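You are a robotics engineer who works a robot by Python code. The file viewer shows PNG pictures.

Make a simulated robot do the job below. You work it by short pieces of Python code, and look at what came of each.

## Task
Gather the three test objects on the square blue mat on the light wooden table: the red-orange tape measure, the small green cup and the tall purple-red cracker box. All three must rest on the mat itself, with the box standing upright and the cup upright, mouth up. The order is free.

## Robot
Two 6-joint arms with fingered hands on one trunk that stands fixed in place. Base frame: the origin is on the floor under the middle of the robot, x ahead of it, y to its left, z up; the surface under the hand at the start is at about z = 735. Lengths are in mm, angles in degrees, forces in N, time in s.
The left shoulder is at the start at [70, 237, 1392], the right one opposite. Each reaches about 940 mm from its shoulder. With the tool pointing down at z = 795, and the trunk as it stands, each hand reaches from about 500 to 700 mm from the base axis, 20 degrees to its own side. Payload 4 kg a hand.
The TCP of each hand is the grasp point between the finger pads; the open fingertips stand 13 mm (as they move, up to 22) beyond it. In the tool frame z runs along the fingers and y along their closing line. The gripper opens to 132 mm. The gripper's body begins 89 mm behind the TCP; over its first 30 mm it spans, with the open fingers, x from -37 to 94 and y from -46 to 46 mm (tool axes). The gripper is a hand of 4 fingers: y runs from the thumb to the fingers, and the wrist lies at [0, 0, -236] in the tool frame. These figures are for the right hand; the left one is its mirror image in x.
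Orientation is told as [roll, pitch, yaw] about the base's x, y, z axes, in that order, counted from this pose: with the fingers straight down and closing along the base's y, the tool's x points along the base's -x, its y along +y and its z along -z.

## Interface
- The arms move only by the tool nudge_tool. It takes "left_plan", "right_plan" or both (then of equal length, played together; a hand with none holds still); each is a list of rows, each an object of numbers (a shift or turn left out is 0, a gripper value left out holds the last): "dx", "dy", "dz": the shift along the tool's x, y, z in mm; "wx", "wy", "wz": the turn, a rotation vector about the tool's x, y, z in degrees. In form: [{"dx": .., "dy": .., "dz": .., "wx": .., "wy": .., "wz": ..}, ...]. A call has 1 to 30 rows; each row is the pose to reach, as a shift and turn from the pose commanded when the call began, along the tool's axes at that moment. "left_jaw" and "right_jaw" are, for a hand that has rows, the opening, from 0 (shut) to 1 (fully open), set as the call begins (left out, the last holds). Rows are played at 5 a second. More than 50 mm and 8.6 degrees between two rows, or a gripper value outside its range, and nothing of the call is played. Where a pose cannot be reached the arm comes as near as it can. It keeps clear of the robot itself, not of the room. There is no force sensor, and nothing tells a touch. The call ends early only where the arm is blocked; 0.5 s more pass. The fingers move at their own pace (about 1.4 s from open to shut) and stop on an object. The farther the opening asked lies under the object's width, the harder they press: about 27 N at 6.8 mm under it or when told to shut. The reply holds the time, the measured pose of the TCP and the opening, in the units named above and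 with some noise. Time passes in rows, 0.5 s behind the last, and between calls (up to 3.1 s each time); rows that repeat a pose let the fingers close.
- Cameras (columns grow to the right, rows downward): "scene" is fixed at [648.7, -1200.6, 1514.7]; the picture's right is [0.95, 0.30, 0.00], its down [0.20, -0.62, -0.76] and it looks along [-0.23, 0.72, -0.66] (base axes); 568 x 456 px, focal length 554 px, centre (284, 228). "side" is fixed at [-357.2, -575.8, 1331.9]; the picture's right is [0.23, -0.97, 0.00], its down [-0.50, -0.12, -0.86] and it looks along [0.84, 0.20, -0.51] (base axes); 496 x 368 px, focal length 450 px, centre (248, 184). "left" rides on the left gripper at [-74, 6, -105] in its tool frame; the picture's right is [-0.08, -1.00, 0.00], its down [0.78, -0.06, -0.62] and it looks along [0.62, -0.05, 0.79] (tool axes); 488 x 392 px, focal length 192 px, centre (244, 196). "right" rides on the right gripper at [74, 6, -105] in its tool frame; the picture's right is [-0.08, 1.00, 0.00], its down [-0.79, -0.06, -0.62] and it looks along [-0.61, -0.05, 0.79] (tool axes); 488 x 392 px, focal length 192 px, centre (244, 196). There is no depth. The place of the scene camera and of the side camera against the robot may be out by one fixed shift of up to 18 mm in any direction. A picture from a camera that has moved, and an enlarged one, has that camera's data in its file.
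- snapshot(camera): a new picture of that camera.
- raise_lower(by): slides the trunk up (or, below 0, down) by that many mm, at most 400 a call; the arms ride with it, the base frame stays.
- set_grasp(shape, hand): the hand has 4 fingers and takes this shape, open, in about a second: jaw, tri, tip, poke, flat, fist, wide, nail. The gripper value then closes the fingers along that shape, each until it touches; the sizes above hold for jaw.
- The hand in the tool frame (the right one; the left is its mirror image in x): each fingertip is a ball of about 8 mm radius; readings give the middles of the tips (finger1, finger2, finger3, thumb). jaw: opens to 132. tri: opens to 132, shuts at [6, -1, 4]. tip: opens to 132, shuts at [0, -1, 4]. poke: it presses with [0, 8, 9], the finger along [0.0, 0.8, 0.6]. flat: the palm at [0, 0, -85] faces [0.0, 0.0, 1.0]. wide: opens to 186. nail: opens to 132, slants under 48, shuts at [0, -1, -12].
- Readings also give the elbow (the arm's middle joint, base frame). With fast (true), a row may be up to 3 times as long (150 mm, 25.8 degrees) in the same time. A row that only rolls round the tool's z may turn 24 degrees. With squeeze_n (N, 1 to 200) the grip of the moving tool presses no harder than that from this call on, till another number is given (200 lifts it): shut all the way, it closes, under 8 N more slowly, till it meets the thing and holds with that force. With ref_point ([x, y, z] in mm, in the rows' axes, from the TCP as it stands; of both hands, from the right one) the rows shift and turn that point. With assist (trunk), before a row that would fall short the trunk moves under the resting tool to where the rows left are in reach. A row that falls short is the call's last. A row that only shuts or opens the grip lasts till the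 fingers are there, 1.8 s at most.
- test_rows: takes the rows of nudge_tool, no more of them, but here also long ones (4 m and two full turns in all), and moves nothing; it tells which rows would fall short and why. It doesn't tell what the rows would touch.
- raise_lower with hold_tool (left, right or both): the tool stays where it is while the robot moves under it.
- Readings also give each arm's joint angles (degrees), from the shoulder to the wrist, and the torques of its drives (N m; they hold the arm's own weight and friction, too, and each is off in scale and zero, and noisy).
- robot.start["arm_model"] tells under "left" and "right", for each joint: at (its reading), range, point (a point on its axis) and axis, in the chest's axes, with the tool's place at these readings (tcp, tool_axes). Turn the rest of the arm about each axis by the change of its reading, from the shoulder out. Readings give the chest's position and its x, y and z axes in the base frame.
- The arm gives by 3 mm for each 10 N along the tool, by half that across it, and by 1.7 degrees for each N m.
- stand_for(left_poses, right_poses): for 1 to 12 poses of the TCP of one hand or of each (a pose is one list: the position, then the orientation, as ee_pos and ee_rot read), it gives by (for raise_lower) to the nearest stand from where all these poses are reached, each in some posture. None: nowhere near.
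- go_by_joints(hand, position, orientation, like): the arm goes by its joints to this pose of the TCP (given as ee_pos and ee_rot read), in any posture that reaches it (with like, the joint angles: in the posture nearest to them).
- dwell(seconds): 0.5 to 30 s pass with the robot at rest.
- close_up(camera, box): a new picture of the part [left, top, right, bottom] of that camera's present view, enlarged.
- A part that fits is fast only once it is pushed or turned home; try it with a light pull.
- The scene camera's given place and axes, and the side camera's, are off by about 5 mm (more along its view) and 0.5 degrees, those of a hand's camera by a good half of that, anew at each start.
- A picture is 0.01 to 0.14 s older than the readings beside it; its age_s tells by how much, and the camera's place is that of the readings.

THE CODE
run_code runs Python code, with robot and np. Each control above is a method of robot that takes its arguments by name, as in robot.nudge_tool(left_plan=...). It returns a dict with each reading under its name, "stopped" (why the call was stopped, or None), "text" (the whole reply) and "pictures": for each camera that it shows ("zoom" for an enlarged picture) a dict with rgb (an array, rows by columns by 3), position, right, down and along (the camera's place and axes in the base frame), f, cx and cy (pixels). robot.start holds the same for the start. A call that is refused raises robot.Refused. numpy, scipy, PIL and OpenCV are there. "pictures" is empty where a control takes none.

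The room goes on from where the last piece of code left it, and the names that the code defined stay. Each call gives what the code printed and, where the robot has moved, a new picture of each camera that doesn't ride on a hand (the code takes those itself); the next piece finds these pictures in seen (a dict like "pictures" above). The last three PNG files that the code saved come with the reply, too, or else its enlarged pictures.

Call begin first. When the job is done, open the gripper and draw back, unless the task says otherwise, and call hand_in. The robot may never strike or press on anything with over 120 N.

Request:
begin()

```text
The code runs in /workdir/runs/start0.
time: 0.0
left_ee_pos: [699.4, 236.0, 968.4]
left_ee_rot: [0.1, -0.1, 0.0]
left_gripper_width: 131.8
left_shape: jaw
left_fingertips: [[-23.1, 73.5, 5.3], [0.0, 73.0, 4.3], [23.3, 73.8, 4.7], [-0.5, -76.1, 3.8]]
left_joint angles: [47.9, 0.0, 0.0, 52.4, 0.0, -100.3, 90.0]
left_joint torques: [21.41, 0.77, -0.03, 5.62, 0.0, -0.08, 0.12]
left_elbow: [355.3, 237.6, 1177.8]
right_ee_pos: [423.4, -513.5, 1015.1]
right_ee_rot: [0.0, 0.0, 0.0]
right_gripper_width: 132.1
right_shape: jaw
right_fingertips: [[23.3, 73.9, 4.4], [0.3, 73.9, 5.1], [-22.4, 73.8, 4.4], [0.8, -74.7, 4.3]]
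right_joint angles: [-6.7, 70.3, 0.0, 106.1, -110.7, 88.9, 105.1]
right_joint torques: [7.56, 17.2, -0.02, 2.94, 0.07, -0.19, -0.01]
right_elbow: [86.2, -573.3, 1272.0]
trunk travel left (down, up): [-875.0, 65.0]
chest position: [-0.1, -0.7, 1392.0]
chest axes: [[1.0, 0.0002, -0.0003], [-0.0002, 1.0, 0.0001], [0.0003, -0.0001, 1.0]]
at 0 s; pictures: scene, side
```

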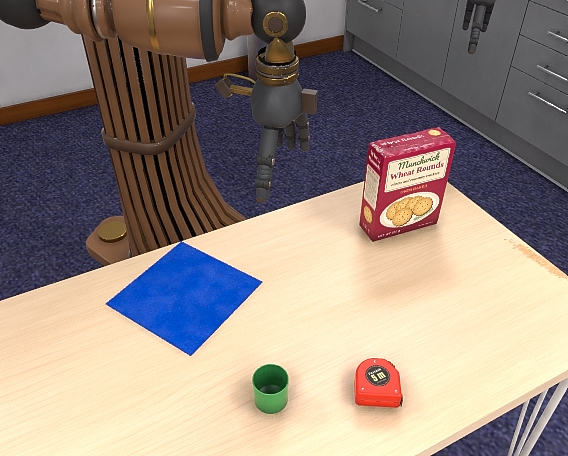

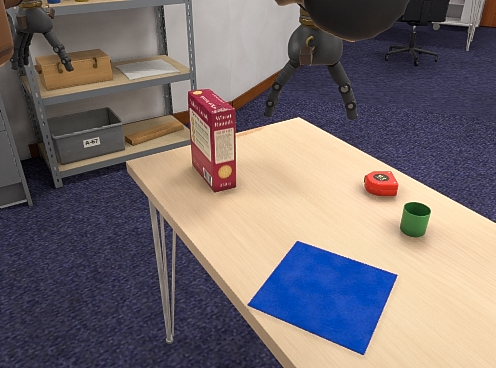

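```python
from PIL import Image
import numpy as np
print(robot.start.keys())
print(robot.start['arm_model'])
for k,v in robot.start['pictures'].items():
    print(k,{a:b for a,b in v.items() if a!='rgb'})
S=robot.start['pictures']
def up(p,name,s=2):
    im=Image.fromarray(p['rgb']); im=im.resize((im.width*s,im.height*s),Image.LANCZOS); im.save(name)
up(S['scene'],'scene.png');up(S['side'],'side.png')
r=robot.snapshot(camera='right'); up(r['pictures']['right'],'r.png')
print(r['text'])
```

```text
dict_keys(['stopped', 'text', 'time', 'left_ee_pos', 'left_ee_rot', 'left_gripper_width', 'left_shape', 'left_fingertips', 'left_joint angles', 'left_joint torques', 'left_elbow', 'right_ee_pos', 'right_ee_rot', 'right_gripper_width', 'right_shape', 'right_fingertips', 'right_joint angles', 'right_joint torques', 'right_elbow', 'trunk travel left (down, up)', 'chest position', 'chest axes', 'pictures', 'arm_model'])
{'left': {'at': [47.93, -0.01, 0.0, 52.41, -0.03, -100.35, 89.97], 'range': [[-66.0, 170.0], [-23.0, 147.0], [0.0, 0.0], [2.0, 144.0], [-164.0, 164.0], [-115.0, 115.0], [-172.0, 172.0]], 'point': [[69.6, 163.9, 0.3], [69.6, 236.8, 0.3], [149.4, 236.8, -71.8], [356.6, 236.7, -216.6], [469.8, 236.7, -227.6], [698.3, 236.7, -185.8], [698.3, 236.7, -240.8]], 'axis': [[0.0, -1.0, 0.0001], [0.6698, 0.0001, 0.7426], [0.0, 0.0, 0.0], [-0.0002, -1.0, 0.0002], [-0.9837, 0.0001, -0.1799], [-0.0001, -1.0, -0.0003], [-0.0003, -0.0003, 1.0]], 'slides': [False, False, False, False, False, False, False], 'tcp': [698.4, 236.7, -422.2], 'tool_axes': [[-1.0, 0.0005, -0.0003], [0.0005, 1.0, 0.0003], [0.0003, 0.0003, -1.0]]}, 'right': {'at': [-6.68, 70.29, 0.0, 106.06, -110.74, 88.91, 105.09], 'range': [[-66.0, 170.0], [-23.0, 147.0], [0.0, 0.0], [2.0, 144.0], [-164.0, 164.0], [-115.0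, 115.0], [-172.0, 172.0]], 'point': [[69.6, -163.7, 0.3], [69.6, -236.6, 0.3], [65.3, -337.8, -35.7], [86.6, -574.0, -123.4], [199.5, -573.8, -136.5], [423.8, -513.3, -140.9], [423.8, -513.3, -195.9]], 'axis': [[0.0, -1.0, 0.0001], [-0.9933, 0.0, 0.116], [0.0, 0.0, 0.0], [0.1092, -0.3373, 0.9351], [0.9653, 0.2605, -0.0188], [-0.2605, 0.9655, 0.0], [0.0002, 0.0, -1.0]], 'slides': [False, False, False, False, False, False, False], 'tcp': [423.8, -513.3, -377.2], 'tool_axes': [[-1.0, -0.0002, -0.0002], [-0.0002, 1.0, 0.0], [0.0002, 0.0, -1.0]]}}
scene {'position': array([  648.7, -1200.6,  1514.7]), 'right': array([0.9535, 0.3014, 0.    ]), 'down': array([ 0.1975, -0.6248, -0.7554]), 'along': array([-0.2276,  0.7203, -0.6553]), 'f': 554.3, 'cx': 284.0, 'cy': 228.0, 'age_s': 0.114}
right {'position': array([ 350.4, -508.1, 1120. ]), 'right': array([7.580e-02, 9.971e-01, 3.000e-04]), 'down': array([ 0.7853, -0.0598,  0.6162]), 'along': array([ 0.6145, -0.0465, -0.7875]), 'f': 192.5, 'cx': 244.0, 'cy': 196.0, 'age_s': 0.019}
left {'position': array([ 772. ,  241.4, 1073.8]), 'right': array([ 0.077 , -0.997 , -0.0022]), 'down': array([-0.7848, -0.062 ,  0.6167]), 'along': array([-0.615 , -0.0457, -0.7872]), 'f': 192.5, 'cx': 244.0, 'cy': 196.0, 'age_s': 0.046}
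side {'position': array([-357.2, -575.8, 1331.9]), 'right': array([ 0.2295, -0.9733,  0.    ]), 'down': array([-0.4963, -0.117 , -0.8602]), 'along': array([ 0.8373,  0.1974, -0.5099]), 'f': 450.3, 'cx': 248.0, 'cy': 184.0, 'age_s': 0.074}
taken
at 0 s; pictures: scene.png, side.png, r.png
```

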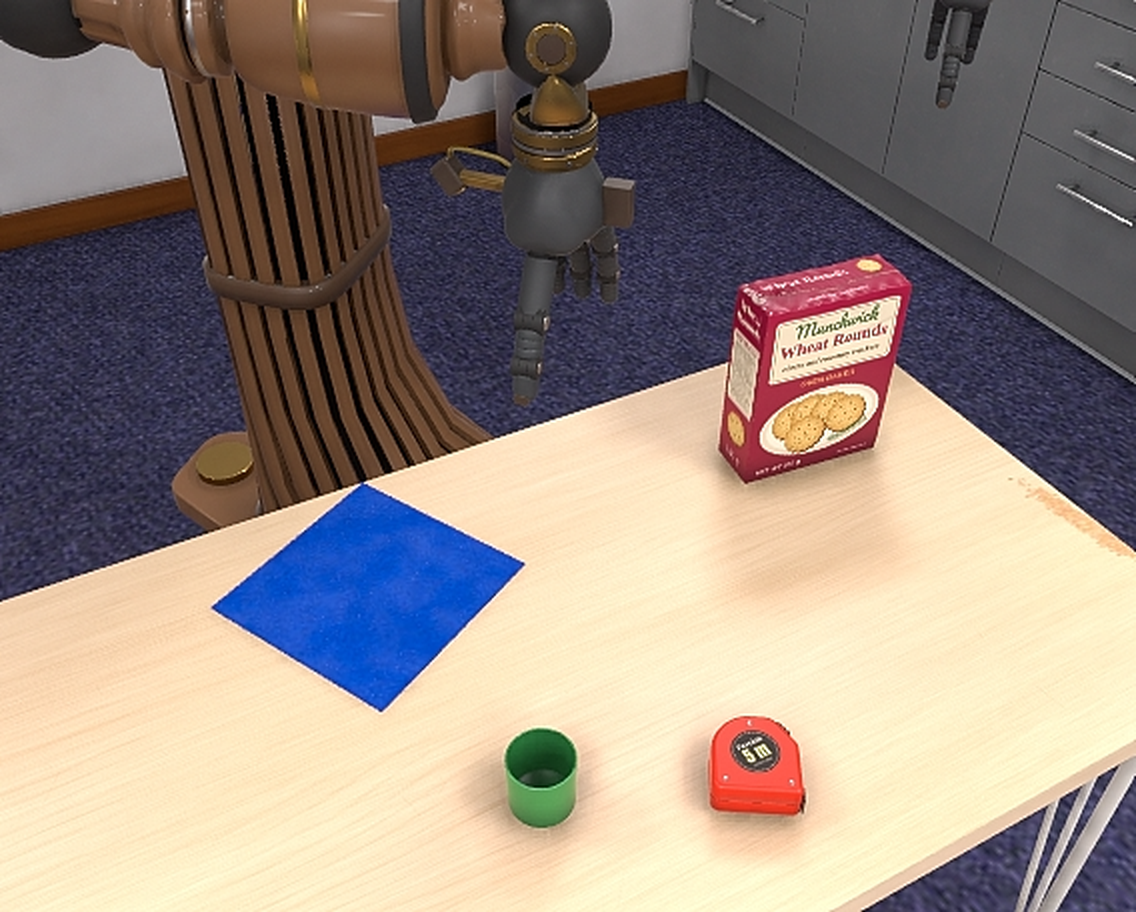

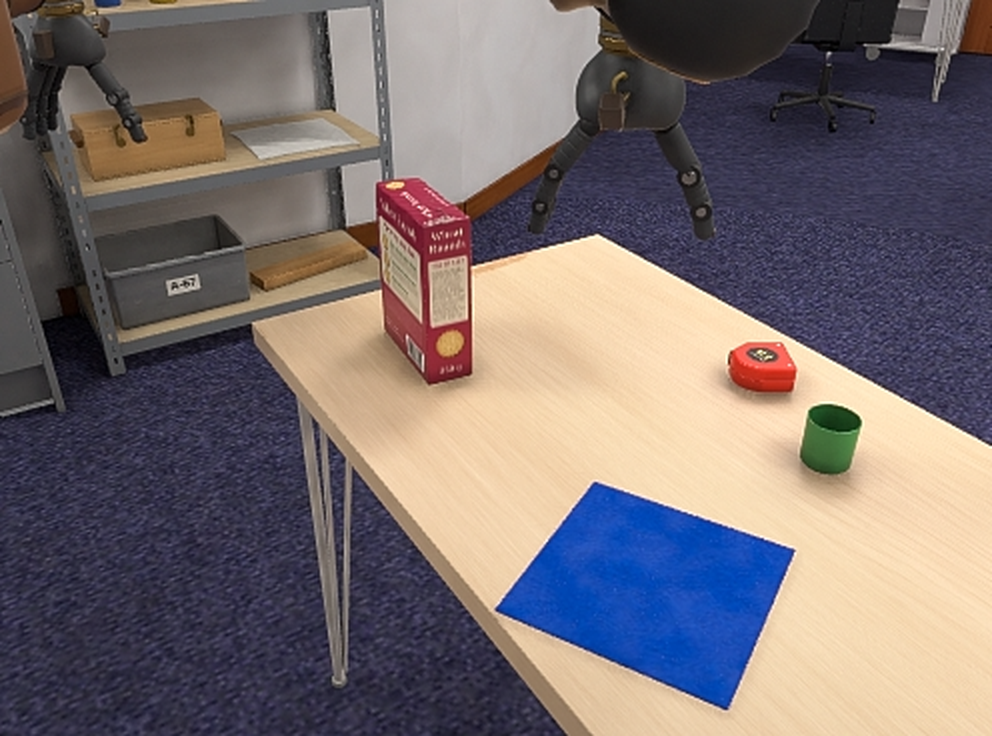

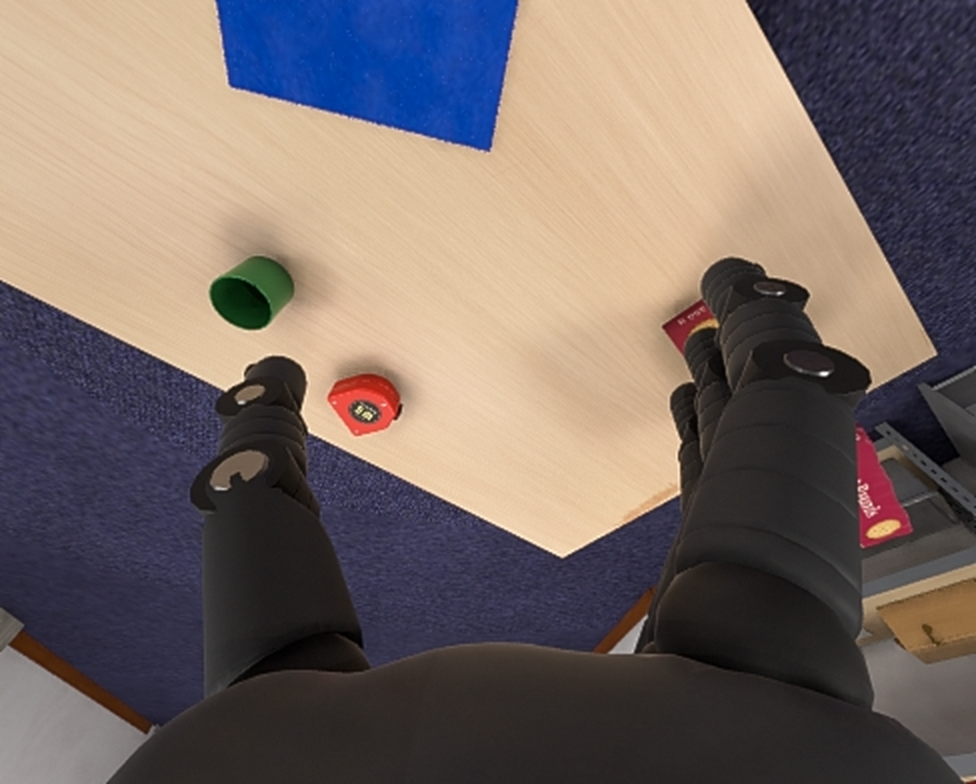

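```python
def ray(p,u,v):
    d=p['along']+p['right']*(u-p['cx'])/p['f']+p['down']*(v-p['cy'])/p['f']
    return np.array(p['position']),d/np.linalg.norm(d)
def onz(p,u,v,z=735):
    o,d=ray(p,u,v); return o+d*(z-o[2])/d[2]
def tri(*rs):
    A=np.zeros((3,3));b=np.zeros(3)
    for o,d in rs:
        M=np.eye(3)-np.outer(d,d);A+=M;b+=M@o
    x=np.linalg.solve(A,b)
    return x,[round(float(np.linalg.norm(np.cross(x-o,d))),1) for o,d in rs]
def proj(p,X):
    d=np.array(X)-p['position'];z=d@p['along']
    return np.array([p['cx']+p['f']*(d@p['right'])/z,p['cy']+p['f']*(d@p['down'])/z])
np.set_printoptions(precision=1,suppress=True)
sc,sd,R0=S['scene'],S['side'],r['pictures']['right']
h=lambda p,u,v:ray(p,u/2,v/2)
print('mat')
for a,b,c in [((362,483),(497,609),None),((524,564),(595,482),(491,152)),((382,711),(795,549),(229,86)),((212,607),(727,709),None)]:
    rs=[h(sc,*a),h(sd,*b)]+([h(R0,*c)] if c else [])
    print(tri(*rs),onz(sc,a[0]/2,a[1]/2),onz(sd,b[0]/2,b[1]/2), onz(R0,c[0]/2,c[1]/2) if c else None)
print('cup rim',tri(h(sc,541,757),h(sd,834,418),h(R0,240,302)))
print('tape label',tri(h(sc,755,751),h(sd,762,354),h(R0,365,412)))
print('box bot',tri(h(sc,745,483),h(sd,472,373)),tri(h(sc,719,450),h(sd,428,383)))
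print('box top',tri(h(sc,768,313),h(sd,470,219)),tri(h(sc,739,285),h(sd,424,228)),tri(h(sc,911,284),h(sd,418,179)),tri(h(sc,881,255),h(sd,376,182)))
z=robot.close_up(camera='scene',box=[230,330,430,440]);Image.fromarray(z['pictures']['zoom']['rgb']).save('z1.png')
print({a:b for a,b in z['pictures']['zoom'].items() if a!='rgb'})
z=robot.close_up(camera='side',box=[345,155,455,250]);Image.fromarray(z['pictures']['zoom']['rgb']).save('z2.png')
l=robot.snapshot(camera='left'); up(l['pictures']['left'],'l.png')
```

```text
mat
(array([ 193.4, -451.8,  747.1]), [7.2, 7.2]) [ 185.8 -449.4  735. ] [ 211.2 -442.7  735. ] None
(array([ 390.6, -509.5,  747.1]), [7.4, 6.8, 1.0]) [ 385.3 -508.   735. ] [ 414.2 -502.9  735. ] [ 391.7 -508.6  735. ]
(array([ 333.3, -706.4,  746.4]), [6.3, 5.8, 2.3]) [ 326.9 -705.9  735. ] [ 354.2 -706.3  735. ] [ 332.1 -709.9  735. ]
(array([ 135.9, -648.2,  745.4]), [5.8, 5.8]) [ 127.4 -646.9  735. ] [ 148.7 -644.8  735. ] None
cup rim (array([ 485.3, -743.2,  800.2]), [5.3, 6.8, 4.0])
tape label (array([ 637.7, -675.7,  782.2]), [6.2, 8.2, 4.3])
box bot (array([ 570.1, -331.5,  748.4]), [8.5, 8.5]) (array([ 533.8, -286. ,  748. ]), [9.6, 9.6])
box top (array([ 567.6, -330.7,  954.2]), [5.9, 5.9]) (array([ 532.9, -287.5,  952.4]), [6.5, 6.5]) (array([ 688.8, -231.7,  951. ]), [7.8, 7.8]) (array([ 656.2, -188.2,  953.5]), [8.8, 8.8])
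{'position': array([  648.7, -1200.6,  1514.7]), 'right': array([1. , 0.3, 0. ]), 'down': array([ 0.2, -0.6, -0.8]), 'along': array([-0.2,  0.7, -0.7]), 'f': 1574.4, 'cx': 153.4, 'cy': -191.5, 'age_s': 0.114}
at 0 s; pictures: z1.png, z2.png, l.png
```

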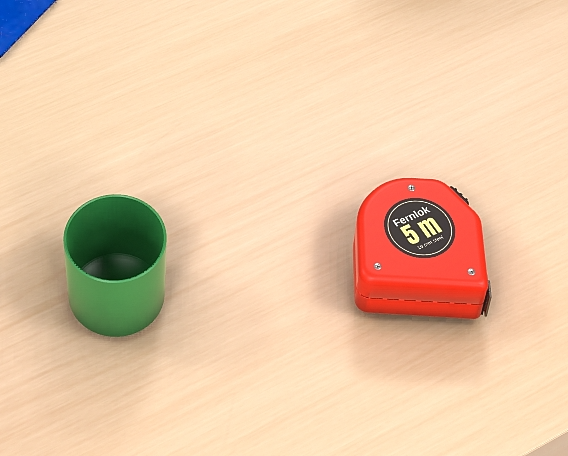

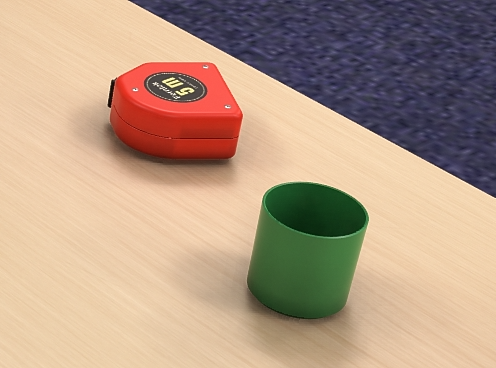

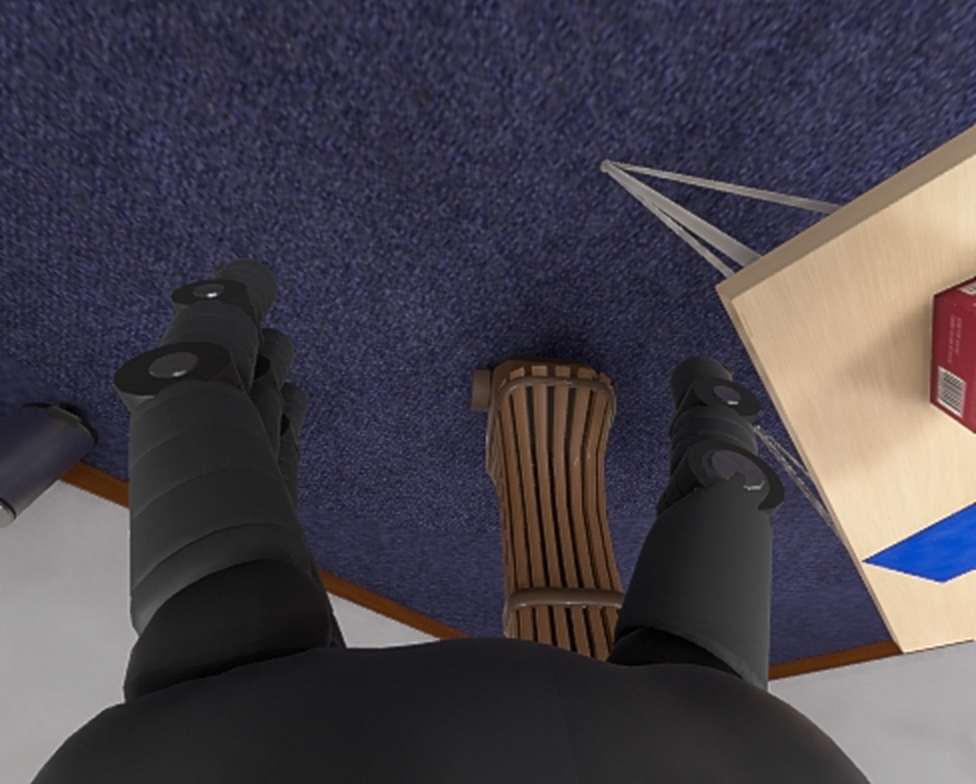

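```python
from scipy.spatial.transform import Rotation as Rot, Slerp
from scipy.optimize import least_squares
D0=np.diag([-1.,1,-1])
def RM(rpy): return Rot.from_euler('xyz',rpy,degrees=True).as_matrix()@D0
def RPY(R): return Rot.from_matrix(R@D0).as_euler('xyz',degrees=True)
AM=robot.start['arm_model']['right']
def fk(q,chest=1392.):
    R=np.eye(3);t=np.zeros(3);pts=[]
    for i in range(7):
        a=np.array(AM['axis'][i]);p=np.array(AM['point'][i])
        pts.append(R@p+t+[0,0,chest])
        if np.linalg.norm(a)<.5: continue
        Ri=Rot.from_rotvec(a/np.linalg.norm(a)*np.radians(q[i]-AM['at'][i])).as_matrix()
        t=R@(p-Ri@p)+t;R=R@Ri
    return R@np.array(AM['tcp'])+t+[0,0,chest],R@np.array(AM['tool_axes']).T,pts
idx=[0,1,3,4,5,6]
rg=np.array(AM['range'])
def ik(p,rpy,chest,q0):
    R=RM(rpy)
    def f(x):
        q=np.zeros(7);q[idx]=x;P,Q,_=fk(q,chest)
        return np.r_[P-p,200*Rot.from_matrix(Q@R.T).as_rotvec()]
    s=least_squares(f,np.clip(np.array(q0)[idx],rg[idx,0]+.1,rg[idx,1]-.1),bounds=(rg[idx,0],rg[idx,1]))
    q=np.zeros(7);q[idx]=s.x
    return q,round(float(np.linalg.norm(s.fun)),1),fk(q,chest)[2][3]
q0=robot.start['right_joint angles']
for name,p,rpy in [('cup',[485,-743,770],[0,0,-50]),('cup',[485,-743,770],[0,-15,-50]),('tape',[638,-676,760],[0,-25,-77]),('tape',[638,-676,760],[0,-20,-77]),('tape',[638,-676,760],[0,-25,13]),('box',[611,-259,910],[0,0,39]),('box',[611,-259,910],[0,0,-141]),
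                   ('mat',[263,-579,760],[0,0,-16]),('mat',[263,-579,760],[0,-25,-106]),('mat',[263,-579,760],[0,-25,-16]),('mat',[263,-579,910],[0,0,-16]),('mat',[263,-579,910],[0,0,74]),('mat',[263,-579,910],[0,0,-106])]:
    for ch in (1392,1300,1200):
        print(name,rpy,ch,*ik(np.array(p),rpy,ch,q0))
print('table corners',onz(sd,253/2,324/2,745),onz(sd,597/2,235/2,745),onz(R0,935/2,354/2),onz(R0,563/2,557/2))
```

```text
cup [0, 0, -50] 1392 [  38.8   41.2    0.    10.2 -145.2   54.3   93.3] 41.4 [ 263.2 -472.6 1201.9]
cup [0, 0, -50] 1300 [  47.3   44.9    0.    10.2 -149.5   67.8   92.3] 10.4 [ 277.3 -489.7 1151.2]
cup [0, 0, -50] 1200 [  37.1   51.3    0.    37.4 -141.5   88.3  101.7] 0.0 [ 229.8 -516.4 1040.6]
cup [0, -15, -50] 1392 [  36.8   40.1    0.    10.2 -144.8   43.9   93.8] 7.8 [ 258.7 -467.7 1191.6]
cup [0, -15, -50] 1300 [  18.4   48.6    0.    47.3 -138.8   64.8  110.5] 0.0 [ 174.2 -505.4 1085.2]
cup [0, -15, -50] 1200 [  12.3   58.8    0.    63.8 -130.4   75.   118.9] 0.0 [ 139.8 -543.3 1025.8]
tape [0, -25, -77] 1392 [  43.    30.1    0.    11.4 -164.    35.7  135.9] 63.7 [ 303.9 -416.1 1186.6]
tape [0, -25, -77] 1300 [  41.6   33.2    0.    27.5 -164.    55.1  138.6] 41.9 [ 291.9 -432.9 1096.7]
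tape [0, -25, -77] 1200 [  38.    37.     0.    48.5 -164.    74.4  143.3] 31.9 [ 270.4 -452.4  994. ]
tape [0, -20, -77] 1392 [  43.7   30.1    0.    11.4 -164.    38.5  136.4] 63.0 [ 306.4 -416.2 1189.6]
tape [0, -20, -77] 1300 [  45.4   33.     0.    22.1 -164.    55.6  137. ] 36.0 [ 305.7 -431.8 1111.7]
tape [0, -20, -77] 1200 [  42.5   36.4    0.    42.2 -164.    75.4  141.1] 24.5 [ 287.7 -449.3 1008.9]
tape [0, -25, 13] 1392 [  40.8   34.5    0.    10.2 -125.    37.9   22.1] 61.9 [ 286.5 -439.4 1189.2]
tape [0, -25, 13] 1300 [  48.2   38.3    0.    10.2 -129.2   50.3   23.8] 24.6 [ 300.1 -458.7 1136.1]
tape [0, -25, 13] 1200 [  48.3   42.6    0.    24.4 -132.    67.4   32.9] 0.0 [ 287.5 -479.2 1048.4]
box [0, 0, 39] 1392 [  28.2    7.9    0.    75.3 -164.   102.8   51. ] 31.3 [ 265.1 -285.9 1094.3]
box [0, 0, 39] 1300 [  32.     8.2    0.    84.8 -164.   115.    53.8] 27.6 [ 284.2 -287.7 1016.1]
box [0, 0, 39] 1200 [  33.2    8.9    0.    95.6 -164.   115.    55.5] 62.1 [ 289.7 -292.3  921.2]
box [0, 0, -141] 1392 [  61.    14.7    0.     2.  -145.6   77.8  172. ] 170.6 [ 387.9 -327.7 1251.5]
box [0, 0, -141] 1300 [  70.3   14.5    0.     2.  -154.1   91.5  172. ] 191.3 [ 406.7 -326.4 1212.6]
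box [0, 0, -141] 1200 [  80.6   13.     0.     2.  -164.   104.3  172. ] 206.3 [ 419.3 -317.  1174.4]
mat [0, 0, -16] 1392 [ -30.8   54.9    0.    85.1 -122.6   56.5  101.2] 0.0 [  -9.2 -529.7 1199.1]
mat [0, 0, -16] 1300 [ -56.6   90.     0.    98.1 -101.5   36.1  120.1] 11.3 [  86.8 -595.  1274.3]
mat [0, 0, -16] 1200 [-40.1  90.    0.   99.4 -96.   64.4 117.2] 67.2 [  93.5 -595.  1180.2]
mat [0, -25, -106] 1392 [ -11.9   41.2    0.    73.3 -149.5   76.9  172. ] 90.0 [  44.5 -472.8 1122.1]
mat [0, -25, -106] 1300 [  -8.7   42.5    0.    85.5 -158.4   99.4  172. ] 112.3 [  60.4 -478.9 1034.6]
mat [0, -25, -106] 1200 [  -7.    45.4    0.    98.1 -164.   115.   172. ] 129.1 [  70.1 -491.8  946.7]
mat [0, -25, -16] 1392 [ -47.4   56.1    0.    91.7 -146.8   21.   126.6] 0.0 [ -56.3 -534.1 1234. ]
mat [0, -25, -16] 1300 [ -63.1   82.6    0.   103.6 -164.    23.6  172. ] 37.5 [  42.6 -592.  1251.6]
mat [0, -25, -16] 1200 [ -55.1   84.1    0.   120.9 -162.7   60.6  172. ] 105.4 [  57.1 -593.1 1153.5]
mat [0, 0, -16] 1392 [-47.2  90.    0.   98.8 -97.9  52.6 117.9] 46.7 [  90.9 -595.  1369.4]
mat [0, 0, -16] 1300 [-31.8  90.    0.   99.9 -94.   77.4 116.8] 86.7 [  96.2 -595.  1283.9]
mat [0, 0, -16] 1200 [-14.5  90.    0.  100.6 -90.5 100.  116.9] 112.1 [  99.9 -595.  1192.5]
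mat [0, 0, 74] 1392 [-47.2  90.    0.   98.9 -97.9  52.6  27.9] 46.7 [  90.9 -595.  1369.4]
mat [0, 0, 74] 1300 [-31.8  90.    0.   99.9 -94.1  77.4  26.8] 86.7 [  96.2 -595.  1283.9]
mat [0, 0, 74] 1200 [-14.5  90.    0.  100.7 -90.5 100.   26.9] 112.1 [  99.8 -595.  1192.5]
mat [0, 0, -106] 1392 [-58.5  98.2   0.   86.4 -59.5  41.7 172. ] 65.3 [ 129.3 -591.4 1392.3]
mat [0, 0, -106] 1300 [-41.4  95.8   0.   82.4 -64.6  69.2 172. ] 104.5 [ 116.8 -593.2 1306.7]
mat [0, 0, -106] 1200 [-23.7  95.3   0.   79.8 -69.   92.8 172. ] 132.3 [ 111.5 -593.5 1218.2]
table corners [645.8   8.4 745. ] [1078.1 -414.   745. ] [634.2  -0.9 735. ] [1060.9 -418.3  735. ]
at 0 s; pictures: none, as the robot has not moved
```

```python
ST={'r':robot.start}
def cur():
    r=ST['r']; return np.array(r['right_ee_pos'],float),RM(r['right_ee_rot'])
def rep(r):
    ST['r']=r
    print('t',r['time'],'pos',r['right_ee_pos'],'rot',r['right_ee_rot'],'w',r['right_gripper_width'],'q',r['right_joint angles'],'chest',r['chest position'][2],'stopped',r['stopped'])
    return r
def rows_to(p,rpy=None,step=25,astep=5,hold=1):
    P,R=cur(); p=np.array(p,float); R1=R if rpy is None else RM(rpy)
    d=R.T@(p-P); w=np.degrees(Rot.from_matrix(R.T@R1).as_rotvec())
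    n=int(np.ceil(max(np.linalg.norm(d)/step,np.linalg.norm(w)/astep,1)))
    n=min(n+2,30-hold)
    v=np.ones(n); 
    if n>=4: v[0]=v[-1]=.35; v[1]=v[-2]=.75
    s=np.cumsum(v)/v.sum(); s=np.r_[s,[1]*hold]
    return [dict(zip(['dx','dy','dz','wx','wy','wz'],map(float,np.r_[d*k,w*k]))) for k in s]
def move(p,rpy=None,step=25,astep=5,hold=1,test=True,**kw):
    rows=rows_to(p,rpy,step,astep,hold)
    if test:
        t=robot.test_rows(right_plan=rows)
        ST['t']=t
        if VERB: print(t['text'])
    return rep(robot.nudge_tool(right_plan=rows,**kw))
VERB=True
def snap(name=None,cam='right',s=2):
    p=robot.snapshot(camera=cam)['pictures'][cam]
    if name: up(p,name,s)
    return p
def ikall(p,rpy,ch):
    out=[]
    for j5,j6 in((-130,60),(40,-60)):
        best=None
        for j7 in(-120,0,120):
            q,e,el=ik(np.array(p,float),rpy,ch,[10,40,0,60,j5,j6,j7])
            if best is None or e<best[1]: best=(q,e,el)
            if e<.5:break
        out.append(best)
    return out
for p,rpy in [([400,-640,950],[0,0,-20]),([330,-560,950],[0,0,-20]),([470,-600,920],[0,-10,-20]),([500,-520,950],[0,0,0])]:
    print(p,rpy,ikall(p,rpy,1392)[0])
print(robot.test_rows(right_plan=rows_to([400,-640,950],[0,0,-20]))['text'])
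```

```text
[400, -640, 950] [0, 0, -20] (array([ -13. ,   72.6,    0. ,   84.4, -106.1,   75.4,  104.5]), 0.0, array([  76. , -578.5, 1280.6]))
[330, -560, 950] [0, 0, -20] (array([-36.1,  90. ,   0. , 102.1, -97.9,  60.7, 124.4]), 28.7, array([  94.9, -595. , 1374. ]))
[470, -600, 920] [0, -10, -20] (array([  -1.8,   56.9,    0. ,   85.3, -125.8,   76.1,  106.6]), 0.0, array([  94.7, -536.7, 1195.5]))
[500, -520, 950] [0, 0, 0] (array([  13.6,   43.2,    0. ,   85.9, -137.4,  100.6,   87.2]), 0.0, array([ 161.5, -482. , 1145.8]))
every row is in reach
right fingertips at the last pose, as now bent (base frame): [[404.0, -562.0, 945.0], [426.0, -570.0, 945.0], [448.0, -578.0, 945.0], [375.0, -710.0, 946.0]]
at 0 s; pictures: scene, side
```

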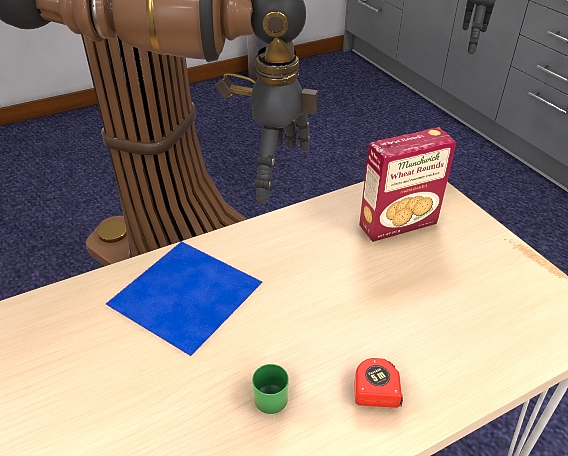

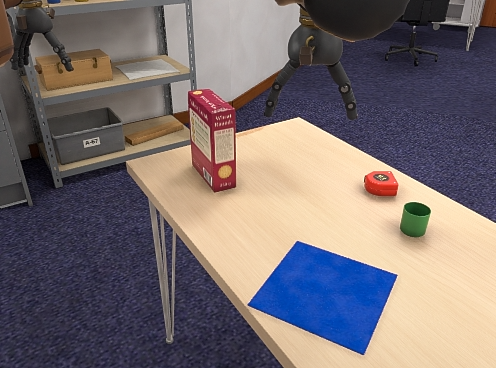

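```python
VERB=False
def move(p,rpy=None,step=25,astep=5,hold=1,test=True,**kw):
    rows=rows_to(p,rpy,step,astep,hold)
    if test:
        t=robot.test_rows(right_plan=rows)
        if 'every row is in reach' not in t['text']:
            print(t['text']); raise RuntimeError('not in reach')
    return rep(robot.nudge_tool(right_plan=rows,**kw))
V={0:R0}
move([440,-620,900],[0,-5,-30]);V[1]=snap('v1.png')
move([300,-600,880],[0,10,-20]);V[2]=snap('v2.png')
move([420,-480,900],[0,0,30]);V[3]=snap('v3.png')
```

```text
t 2.4 pos [442.3, -621.4, 899.9] rot [-0.1, -4.9, -30.1] w 132.1 q [-1.7, 56.8, 0.0, 80.1, -124.5, 78.3, 112.0] chest 1392.0 stopped None
t 4.6 pos [298.7, -598.5, 879.7] rot [0.3, 10.0, -19.7] w 132.1 q [-30.6, 74.4, 0.0, 89.8, -101.7, 68.7, 107.8] chest 1392.0 stopped None
t 7.7 pos [420.5, -481.2, 897.4] rot [-0.2, 0.0, 29.9] w 132.1 q [-5.6, 47.7, 0.0, 100.0, -132.8, 91.1, 67.6] chest 1392.0 stopped None
at 8 s; pictures: scene, side, v1.png, v2.png, v3.png
```

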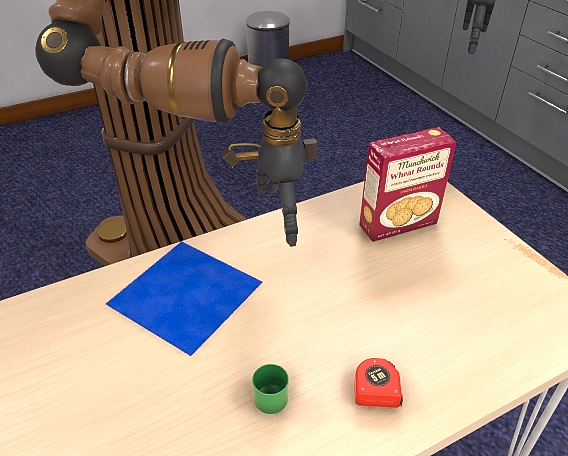

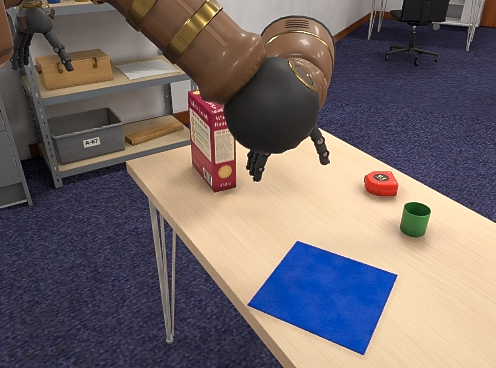

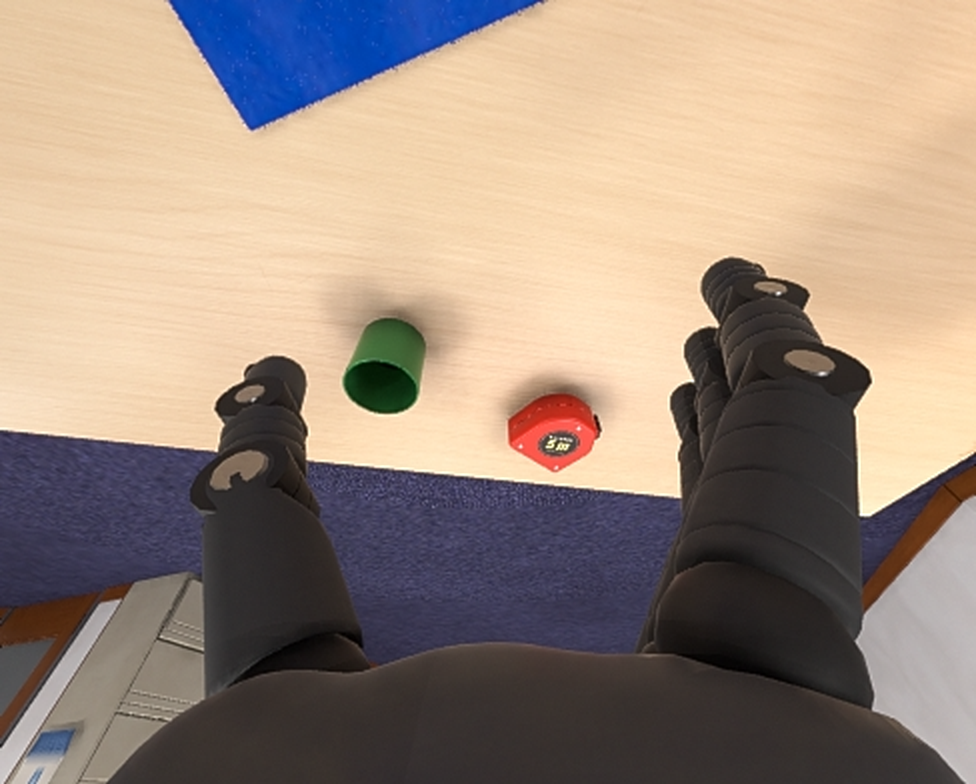

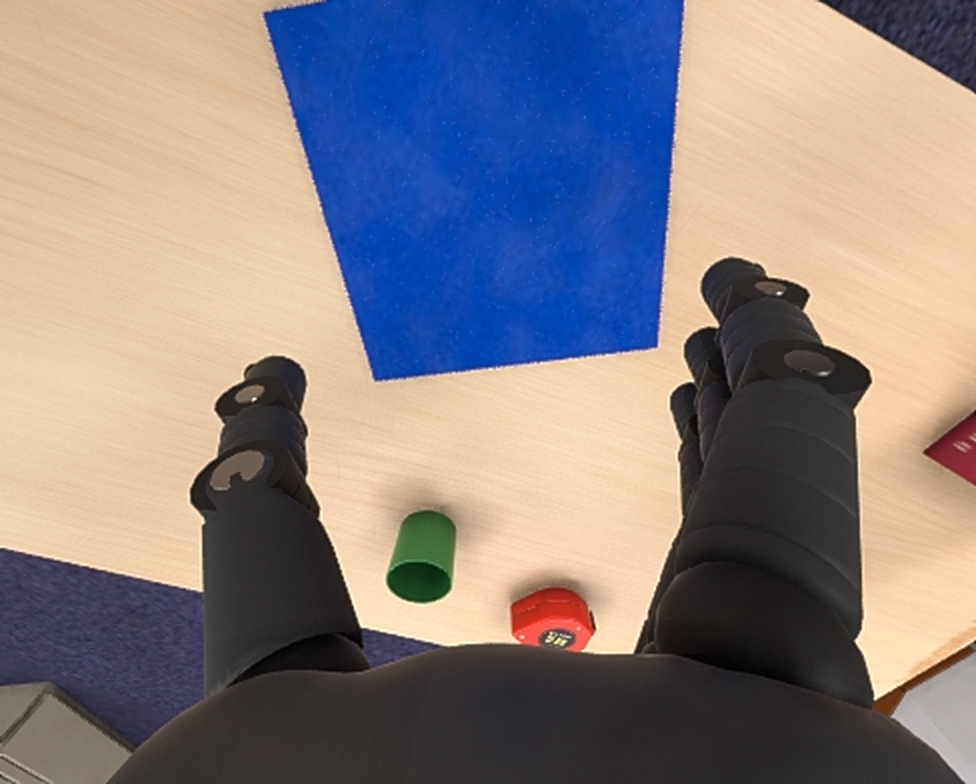

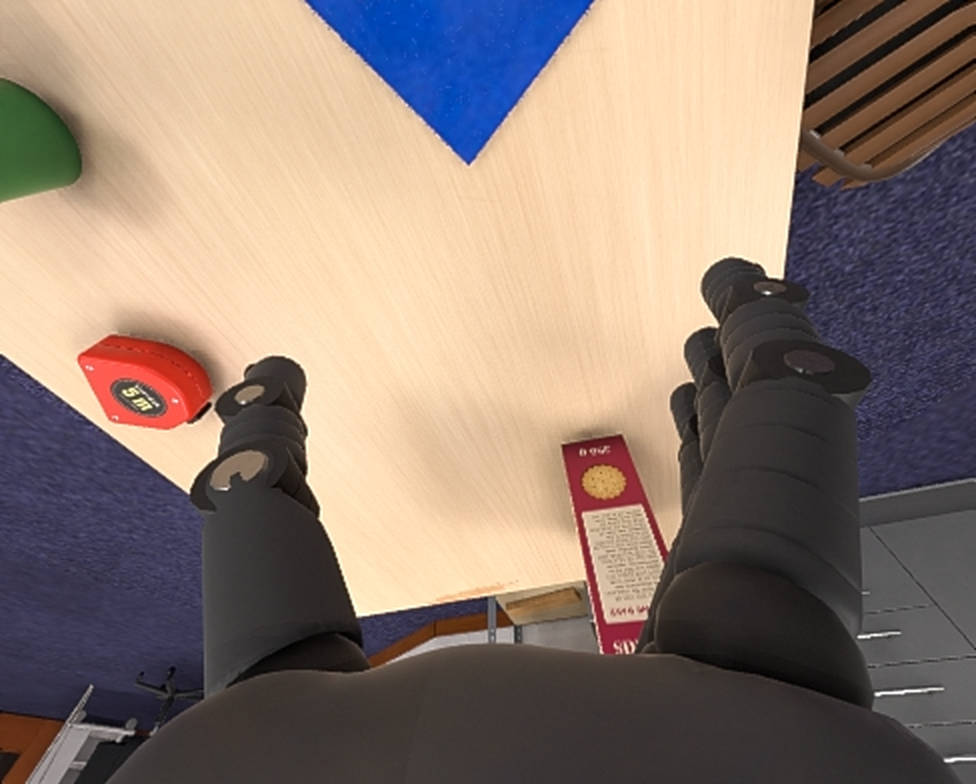

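```python
zs=lambda u,v:(2*(230+u/2.8403),2*(330+v/2.8403))   # scene zoom -> 2x px
obs={
'mA':{'sc':(362,483),'sd':(497,609)},
'mB':{'sc':(524,564),'sd':(595,482),0:(491,152),2:(658,347),3:(470,165)},
'mC':{'sc':(382,711),'sd':(795,549),0:(229,86),1:(251,130),2:(374,381)},
'mD':{'sc':(212,607),'sd':(727,709),2:(264,12)},
'cup':{'sc':(541,757),'sd':(834,418),0:(240,303),1:(381,387),2:(419,581)},
'lab':{'sc':(755,751),'sd':(762,354),0:(365,412),1:(558,443),3:(138,398)},
's1':{'sc':zs(377,266),1:(520,446),3:(89,368),0:(336,404)},
's2':{'sc':zs(471,271),1:(556,467),3:(115,418)},
's3':{'sc':zs(411,188),1:(578,428),3:(175,401),0:(384,405)},
'b1':{'sc':(745,483),'sd':(472,373),3:(561,443),2:(923,452),0:(662,324)},
'b2':{'sc':(719,450),'sd':(428,383),3:(623,434)},
't1':{'sc':(768,313),'sd':(470,219)},'t2':{'sc':(739,285),'sd':(424,228)},'t3':{'sc':(911,284),'sd':(418,179),0:(860,547)},'t4':{'sc':(881,255),'sd':(376,182),0:(913,533)},
'T1':{'sd':(253,324),0:(935,354)},'T2':{'sd':(597,235),0:(563,557),1:(871,516)},
}
def adj(p,dt,dw,local=False):
    q=dict(p);B=np.c_[p['right'],p['down'],p['along']]
    Rw=Rot.from_rotvec(np.radians(dw)).as_matrix()
    B2=B@Rw
    q['position']=p['position']+(B@dt if local else dt)
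    q['right'],q['down'],q['along']=B2.T
    return q
names=list(obs)
base={'sc':sc,'sd':sd,**V}
X0=np.array([tri(*[h(base[c],*uv) for c,uv in obs[n].items()])[0] for n in names])
def cams(x):
    C={'sc':adj(sc,x[0:3]+x[3:6],x[6:9]),'sd':adj(sd,x[0:3]+x[9:12],x[12:15])}
    for k in V: C[k]=adj(V[k],x[15:18],x[18:21],True)
    return C
sig=np.r_[[10]*3,[4]*3,[.4]*3,[4]*3,[.4]*3,[2]*3,[.25]*3]
def res(x):
    C=cams(x);X=x[21:].reshape(-1,3);r=[x[:21]/sig]
    for n,P in zip(names,X):
        for c,uv in obs[n].items(): r.append((proj(C[c],P)-np.array(uv)/2)/.6)
    return np.concatenate(r)
s=least_squares(res,np.r_[np.zeros(21),X0.ravel()],loss='soft_l1')
CAL=s.x[:21];print(CAL,np.sqrt(np.mean(s.fun**2)))
PT=dict(zip(names,s.x[21:].reshape(-1,3)))
for n in names: print(n,PT[n])
C=cams(s.x)
def fix(p,cam):
    if cam=='scene': return adj(p,CAL[0:3]+CAL[3:6],CAL[6:9])
    if cam=='side': return adj(p,CAL[0:3]+CAL[9:12],CAL[12:15])
    return adj(p,CAL[15:18],CAL[18:21],True)
zt=PT['lab'][2]
print('tape outline top',[onz(C['sc'],*(np.array(zs(*uv))/2),zt-3) for uv in[(357,285),(488,292),(360,212),(483,222),(412,179),(440,183)]])
zc=PT['cup'][2]
print('cup rim',[onz(C['sc'],*(np.array(zs(*uv))/2),zc) for uv in[(64,240),(167,236),(115,194),(115,282)]])
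```

```text
[-2.9  1.9 -1.5  2.6  2.1  4.  -0.1  0.1 -0.7 -3.4 -1.7 -4.7 -0.2  0.2
 -0.2 -0.5 -0.1 -1.3 -0.3  0.   0.2] 4.1688834146848635
mA [ 191.9 -449.3  738. ]
mB [ 390.9 -507.7  739.2]
mC [ 332.7 -706.9  739.5]
mD [ 133.6 -646.9  736.1]
cup [ 484.7 -743.5  795.4]
lab [ 637.5 -675.5  777.5]
s1 [ 654.2 -732.3  743.2]
s2 [ 707.5 -718.7  744.8]
s3 [ 668.9 -672.8  737.4]
b1 [ 570.3 -330.7  740. ]
b2 [ 533.5 -283.2  740.2]
t1 [ 566.6 -327.7  949.6]
t2 [ 531.4 -284.5  947.1]
t3 [ 686.9 -214.5  943.3]
t4 [ 655.2 -189.   949.6]
T1 [640.3   6.1 733. ]
T2 [1066.4 -419.1  737.7]
tape outline top [array([ 628.4, -771.6,  774.5]), array([ 692.2, -754.5,  774.5]), array([ 621. , -730.6,  774.5]), array([ 683.6, -716. ,  774.5]), array([ 643.3, -702.4,  774.5]), array([ 658. , -700.1,  774.5])]
cup rim [array([ 483.5, -806. ,  795.4]), array([ 532. , -787.6,  795.4]), array([ 499.4, -773.3,  795.4]), array([ 515.2, -819.5,  795.4])]
at 8 s; pictures: none, as the robot has not moved
```

```python
zs=lambda u,v:(2*(284+(u-153.4)/2.8403),2*(228+(v+191.5)/2.8403))
obs['s1']['sc']=zs(377,266);obs['s2']['sc']=zs(471,271);obs['s3']['sc']=zs(411,188)
obs['t3'].pop(0)
s=least_squares(res,np.r_[np.zeros(21),X0.ravel()],loss='soft_l1')
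CAL=s.x[:21];print(CAL,np.sqrt(np.mean(s.fun**2)))
PT=dict(zip(names,s.x[21:].reshape(-1,3)))
C=cams(s.x)
for n in names: print(n,PT[n],[(c,(proj(C[c],PT[n])-np.array(uv)/2).round(1).tolist()) for c,uv in obs[n].items()])
zt=PT['lab'][2]
print('tape outline top',[onz(C['sc'],*(np.array(zs(*uv))/2),zt-3) for uv in[(357,285),(488,292),(360,212),(483,222),(412,179),(440,183)]])
zc=PT['cup'][2]
print('cup rim',[onz(C['sc'],*(np.array(zs(*uv))/2),zc) for uv in[(64,240),(167,236),(115,194),(115,282)]])
```

```text
[-3.7 -3.2 -7.   0.6 -2.2  0.6  0.4  0.4 -0.  -1.2  1.6 -1.7 -0.2  0.2
  0.  -0.8 -0.3 -1.6 -0.  -0.1  0.2] 0.5022715687157931
mA [ 190.8 -450.3  738.3] [('sc', [0.1, -0.2]), ('sd', [0.1, 0.2])]
mB [ 389.6 -508.6  737.8] [('sc', [0.6, -0.3]), ('sd', [-0.3, -0.2]), (0, [0.1, -0.5]), (2, [-0.7, -0.1]), (3, [-0.2, 0.1])]
mC [ 330.5 -707.8  738. ] [('sc', [-0.1, 0.1]), ('sd', [0.0, -0.1]), (0, [0.7, 0.1]), (1, [-0.3, -0.1]), (2, [-0.1, 0.2])]
mD [ 131.6 -647.   736.4] [('sc', [-0.1, 0.0]), ('sd', [-0.2, -0.0]), (2, [-0.1, 0.1])]
cup [ 484.1 -745.6  792.3] [('sc', [-0.3, 0.1]), ('sd', [-0.1, -0.0]), (0, [0.9, 0.0]), (1, [0.1, -0.1]), (2, [-0.5, 0.4])]
lab [ 637.4 -678.5  774.2] [('sc', [-0.1, 0.0]), ('sd', [0.2, 0.3]), (0, [-0.2, -0.2]), (1, [0.3, 0.3]), (3, [0.1, 0.1])]
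s1 [ 620.6 -709.   773.9] [('sc', [0.2, -0.1]), (1, [0.3, 0.0]), (3, [-0.1, -0.0]), (0, [-0.4, -0.9])]
s2 [ 668.8 -697.3  774. ] [('sc', [-0.0, 0.0]), (1, [0.2, 0.1]), (3, [-0.0, -0.1])]
s3 [ 629.  -653.6  773.6] [('sc', [0.1, 0.0]), (1, [0.6, -0.1]), (3, [-0.3, -0.1]), (0, [-0.2, -0.2])]
b1 [ 569.7 -331.3  738. ] [('sc', [-0.3, 0.2]), ('sd', [0.4, 0.7]), (3, [0.4, 0.4]), (2, [0.0, -0.1]), (0, [0.1, 0.7])]
b2 [ 533.7 -284.4  737.6] [('sc', [0.1, -0.4]), ('sd', [0.3, 1.0]), (3, [0.0, 0.2])]
t1 [ 568.4 -330.3  946.1] [('sc', [-0.1, 0.5]), ('sd', [-0.3, -0.6])]
t2 [ 533.6 -286.8  944.2] [('sc', [-0.1, 0.3]), ('sd', [-0.2, -0.3])]
t3 [ 690.7 -231.   942.6] [('sc', [-0.0, 0.0]), ('sd', [-0.0, -0.0])]
t4 [ 658.1 -187.2  945.8] [('sc', [0.1, -0.7]), ('sd', [0.2, 0.1]), (0, [-0.1, -0.2])]
T1 [636.4   0.7 734.5] [('sd', [-0.0, -0.1]), (0, [-0.0, -0.0])]
T2 [1055.1 -422.3  739.1] [('sd', [-0.0, -0.3]), (0, [-0.2, 0.0]), (1, [-0.0, -0.3])]
tape outline top [array([ 612.3, -721.9,  771.2]), array([ 679.6, -705.2,  771.2]), array([ 604.6, -676.1,  771.2]), array([ 670.7, -662.2,  771.2]), array([ 628.2, -645.6,  771.2]), array([ 643.8, -643.5,  771.2])]
cup rim [array([ 459.6, -755.7,  792.3]), array([ 510.9, -736.9,  792.3]), array([ 476.2, -719.9,  792.3]), array([ 493.3, -771.6,  792.3])]
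at 8 s; pictures: none, as the robot has not moved
```

```python
MC=np.mean([PT[k] for k in('mA','mB','mC','mD')],0)
ang=np.radians(-16.6);A=np.array([np.cos(ang),np.sin(ang),0]);B=np.array([np.sin(ang),-np.cos(ang),0])
def M(a,b,z): p=MC+A*a+B*b;p[2]=z;return p
print(MC)
for name,p,rpy,chs in [('tape',[641,-684,762],[0,20,103.7],(1200,1150,1100)),('tape',[641,-684,762],[0,15,103.7],(1150,1100)),('tapeup',[630,-660,840],[0,20,103.7],(1200,1150)),
  ('tape mat',M(-42,-42,762),[0,20,103.7],(1457,1392,1300)),('tape mat',M(-42,-42,762),[0,20,163.4],(1457,1392)),('tape mat',M(-42,-42,762),[0,20,73.4],(1457,1392)),
  ('cup',[485,-746,770],[0,0,-50],(1200,1150)),('cup mat',M(-45,48,770),[0,0,-106.6],(1457,1392)),
  ('box',[612.5,-259,910],[0,0,39],(1457,1392)),('box mat',M(52,0,910),[0,0,73.4],(1457,)),('box mat',M(52,0,940),[0,0,73.4],(1457,))]:
    for ch in chs:
        a,b=ikall(p,rpy,ch);print(name,rpy,ch,'|',a[0],a[1],'|',*b)
```

```text
[ 260.6 -578.4  737.6]
tape [0, 20, 103.7] 1200 | [  43.9   36.7    0.    39.9 -164.    74.   -40.7] 25.2 | [ 55.3  32.6   0.   23.    2.7 -69.7 140. ] 0.0 [ 335.8 -429.6 1054.2]
tape [0, 20, 103.7] 1150 | [  44.5   38.3    0.    46.7 -164.    81.6  -39.9] 22.3 | [ 52.   34.5   0.   36.4   5.2 -80.3 140. ] 0.0 [ 321.8 -439.4  993.1]
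tape [0, 20, 103.7] 1100 | [  46.2   39.7    0.    51.7 -164.    88.2  -39.8] 21.1 | [ 52.7  35.9   0.   43.    5.8 -87.7 139.3] 0.0 [ 319.7 -446.6  949.5]
tape [0, 15, 103.7] 1150 | [  49.7   37.8    0.    39.2 -164.    82.1  -42.5] 18.0 | [ 59.5  34.7   0.   24.6   6.  -78.3 136.4] 0.0 [ 339.4 -440.4 1027.5]
tape [0, 15, 103.7] 1100 | [  51.2   39.1    0.    44.5 -164.    88.9  -42.3] 17.1 | [ 58.5  36.1   0.   34.1   7.2 -87.1 136.4] 0.0 [ 332.9 -447.7  975.6]
tapeup [0, 20, 103.7] 1200 | [  41.4   38.5    0.    56.9 -164.    89.9  -36.4] 16.3 | [ 45.4  35.6   0.   52.1   8.4 -90.3 143.1] 0.0 [ 299.2 -445.  1017.9]
tapeup [0, 20, 103.7] 1150 | [  44.1   39.8    0.    60.5 -164.    95.9  -36.8] 15.8 | [ 48.   36.8   0.   55.9   8.5 -96.4 142. ] 0.0 [ 303.9 -451.2  981.5]
tape mat [0, 20, 103.7] 1457 | [ -32.3   35.6    0.    89.9 -164.    54.9   -2.8] 12.5 | [-30.1  34.    0.   88.   14.7 -56.3 172. ] 19.5 [ -52.6 -436.8 1184.5]
tape mat [0, 20, 103.7] 1392 | [ -39.6   44.1    0.   103.6 -164.    61.6    7.8] 2.8 | [ -39.5   43.3    0.   103.7   14.5  -61.9 -172. ] 0.0 [ -72.1 -482.6 1171.3]
tape mat [0, 20, 103.7] 1300 | [ -57.3   76.7    0.   119.6 -155.8   58.9   39.2] 0.0 | [ -57.3   76.7    0.   119.6   24.2  -58.9 -140.7] 0.0 [  16.9 -585.4 1229.4]
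tape mat [0, 20, 163.4] 1457 | [ -40.3   41.1    0.    87.3 -147.4   28.7  -67.8] 0.0 | [ -40.3   41.1    0.    87.3 -147.4   28.7  -67.8] 0.0 [ -81.3 -472.  1230.9]
tape mat [0, 20, 163.4] 1392 | [ -51.6   54.9    0.   100.7 -154.2   29.1  -45. ] 0.0 | [-51.6  54.9   0.  100.7  25.8 -29.1 135. ] 0.0 [ -72.3 -529.9 1239.7]
tape mat [0, 20, 73.4] 1457 | [ -25.8   33.3    0.    86.9 -164.    67.9   22.6] 9.2 | [ -25.4   31.4    0.    87.    11.4  -68.7 -156.4] 0.0 [ -33.4 -423.2 1167.4]
tape mat [0, 20, 73.4] 1392 | [ -31.8   40.4    0.   100.4 -161.9   75.6   30.1] 0.0 | [ -31.8   40.4    0.   100.4   18.1  -75.6 -149.8] 0.0 [ -47.5 -468.8 1143.7]
cup [0, 0, -50] 1200 | [  38.3   51.2    0.    35.8 -142.3   87.9  100.8] 0.0 | [ 38.3  51.2   0.   35.8  37.7 -87.9 -79.2] 0.0 [ 233.3 -515.9 1043.4]
cup [0, 0, -50] 1150 | [  37.    54.4    0.    43.8 -139.4   94.6  103.9] 0.0 | [ 37.   54.4   0.   43.8  40.6 -94.6 -76.1] 0.0 [ 220.2 -527.9 1002.4]
cup mat [0, 0, -106.6] 1457 | [ -29.6   49.7    0.    69.1 -114.8   49.   172. ] 10.6 | [-31.1  49.8   0.   72.4  60.4 -48.8  -1.2] 0.0 [ -23.  -510.2 1242.9]
cup mat [0, 0, -106.6] 1392 | [ -45.7   65.1    0.    86.  -111.    42.8 -168.7] 0.0 | [-45.7  65.1   0.   86.   69.  -42.8  11.3] 0.0 [ -16.4 -561.8 1264.6]
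box [0, 0, 39] 1457 | [  27.7    7.4    0.    65.1 -164.    92.3   48.3] 34.0 | [  28.8    2.4    0.    64.3    2.1  -93.1 -130. ] 0.0 [ 269.8 -251.6 1158.7]
box [0, 0, 39] 1392 | [  28.5    7.9    0.    74.9 -164.   102.7   50.9] 31.4 | [  29.5    2.7    0.    74.1    2.4 -103.6 -129.7] 0.0 [ 273.2 -253.3 1096.2]
box mat [0, 0, 73.4] 1457 | [ -34.1   71.     0.    92.1 -110.3   56.6   19. ] 0.0 | [ -34.1   71.     0.    92.1   69.7  -56.6 -161. ] 0.0 [  30.1 -575.5 1343.3]
box mat [0, 0, 73.4] 1457 | [-49.1  90.    0.   95.5 -96.2  41.8  24.9] 3.3 | [ -49.1   90.     0.    95.5   83.8  -41.8 -155.1] 3.3 [  90.  -595.  1433.7]
at 8 s; pictures: none, as the robot has not moved
```

```python
move([430,-500,1000],[0,0,10])
def goq(q):
    ch=ST['r']['chest position'][2]
    P,R,_=fk(q,ch); print('to',P,RPY(R))
    u,_,vt=np.linalg.svd(R);R=u@vt
    return rep(robot.go_by_joints(hand='right',position=[float(x) for x in P],orientation=[float(x) for x in RPY(R)],like=[float(x) for x in q]))
qf=ikall([500,-560,980],[0,20,103.7],1392)[1];print(qf)
goq([5,50,0,95,-100,25,105])
```

```text
t 9.4 pos [430.6, -499.3, 1001.2] rot [-0.2, 0.0, 9.8] w 132.1 q [-3.1, 62.9, 0.0, 105.9, -117.2, 94.1, 94.3] chest 1392.0 stopped None
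(array([  9.5,  43.8,   0. ,  96. ,  24.6, -99.7, 166.4]), 0.0, array([ 143. , -484.6, 1142.3]))
to [ 683.2 -447.8 1139.2] [ 71.2 -43.3 -60.6]
t 12.0 pos [683.4, -447.5, 1139.7] rot [70.8, -43.0, -60.4] w 132.1 q [5.1, 50.1, 0.0, 95.1, -100.5, 25.3, 105.7] chest 1392.0 stopped None
at 12 s; pictures: scene, side
```

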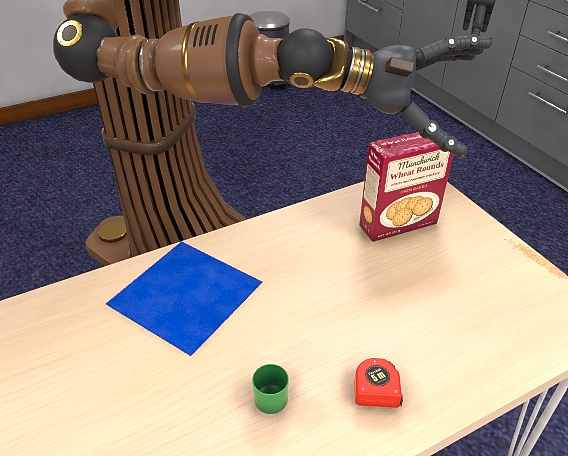

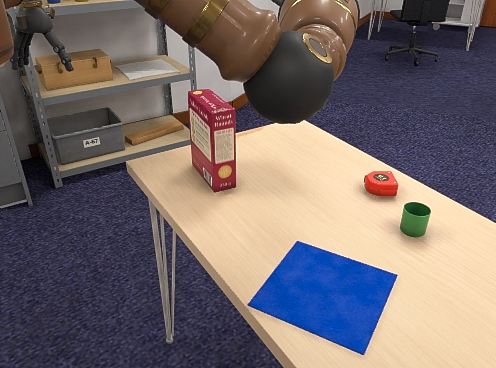

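```python
goq([5,50,0,95,25,-25,130])
goq(qf[0])
```

```text
to [ 689.9 -539.7 1136.1] [-43.3  70.1 128. ]
t 16.3 pos [690.5, -539.8, 1134.6] rot [-43.4, 70.2, 128.0] w 132.1 q [4.8, 50.1, 0.0, 95.1, 24.6, -24.7, 130.3] chest 1392.0 stopped None
to [ 500. -560.  980.] [ -0.   20.  103.7]
t 19.0 pos [499.8, -558.7, 979.9] rot [-0.2, 19.8, 104.0] w 132.1 q [9.1, 44.2, 0.0, 96.3, 25.3, -99.4, 166.6] chest 1392.0 stopped None
at 19 s; pictures: scene, side
```

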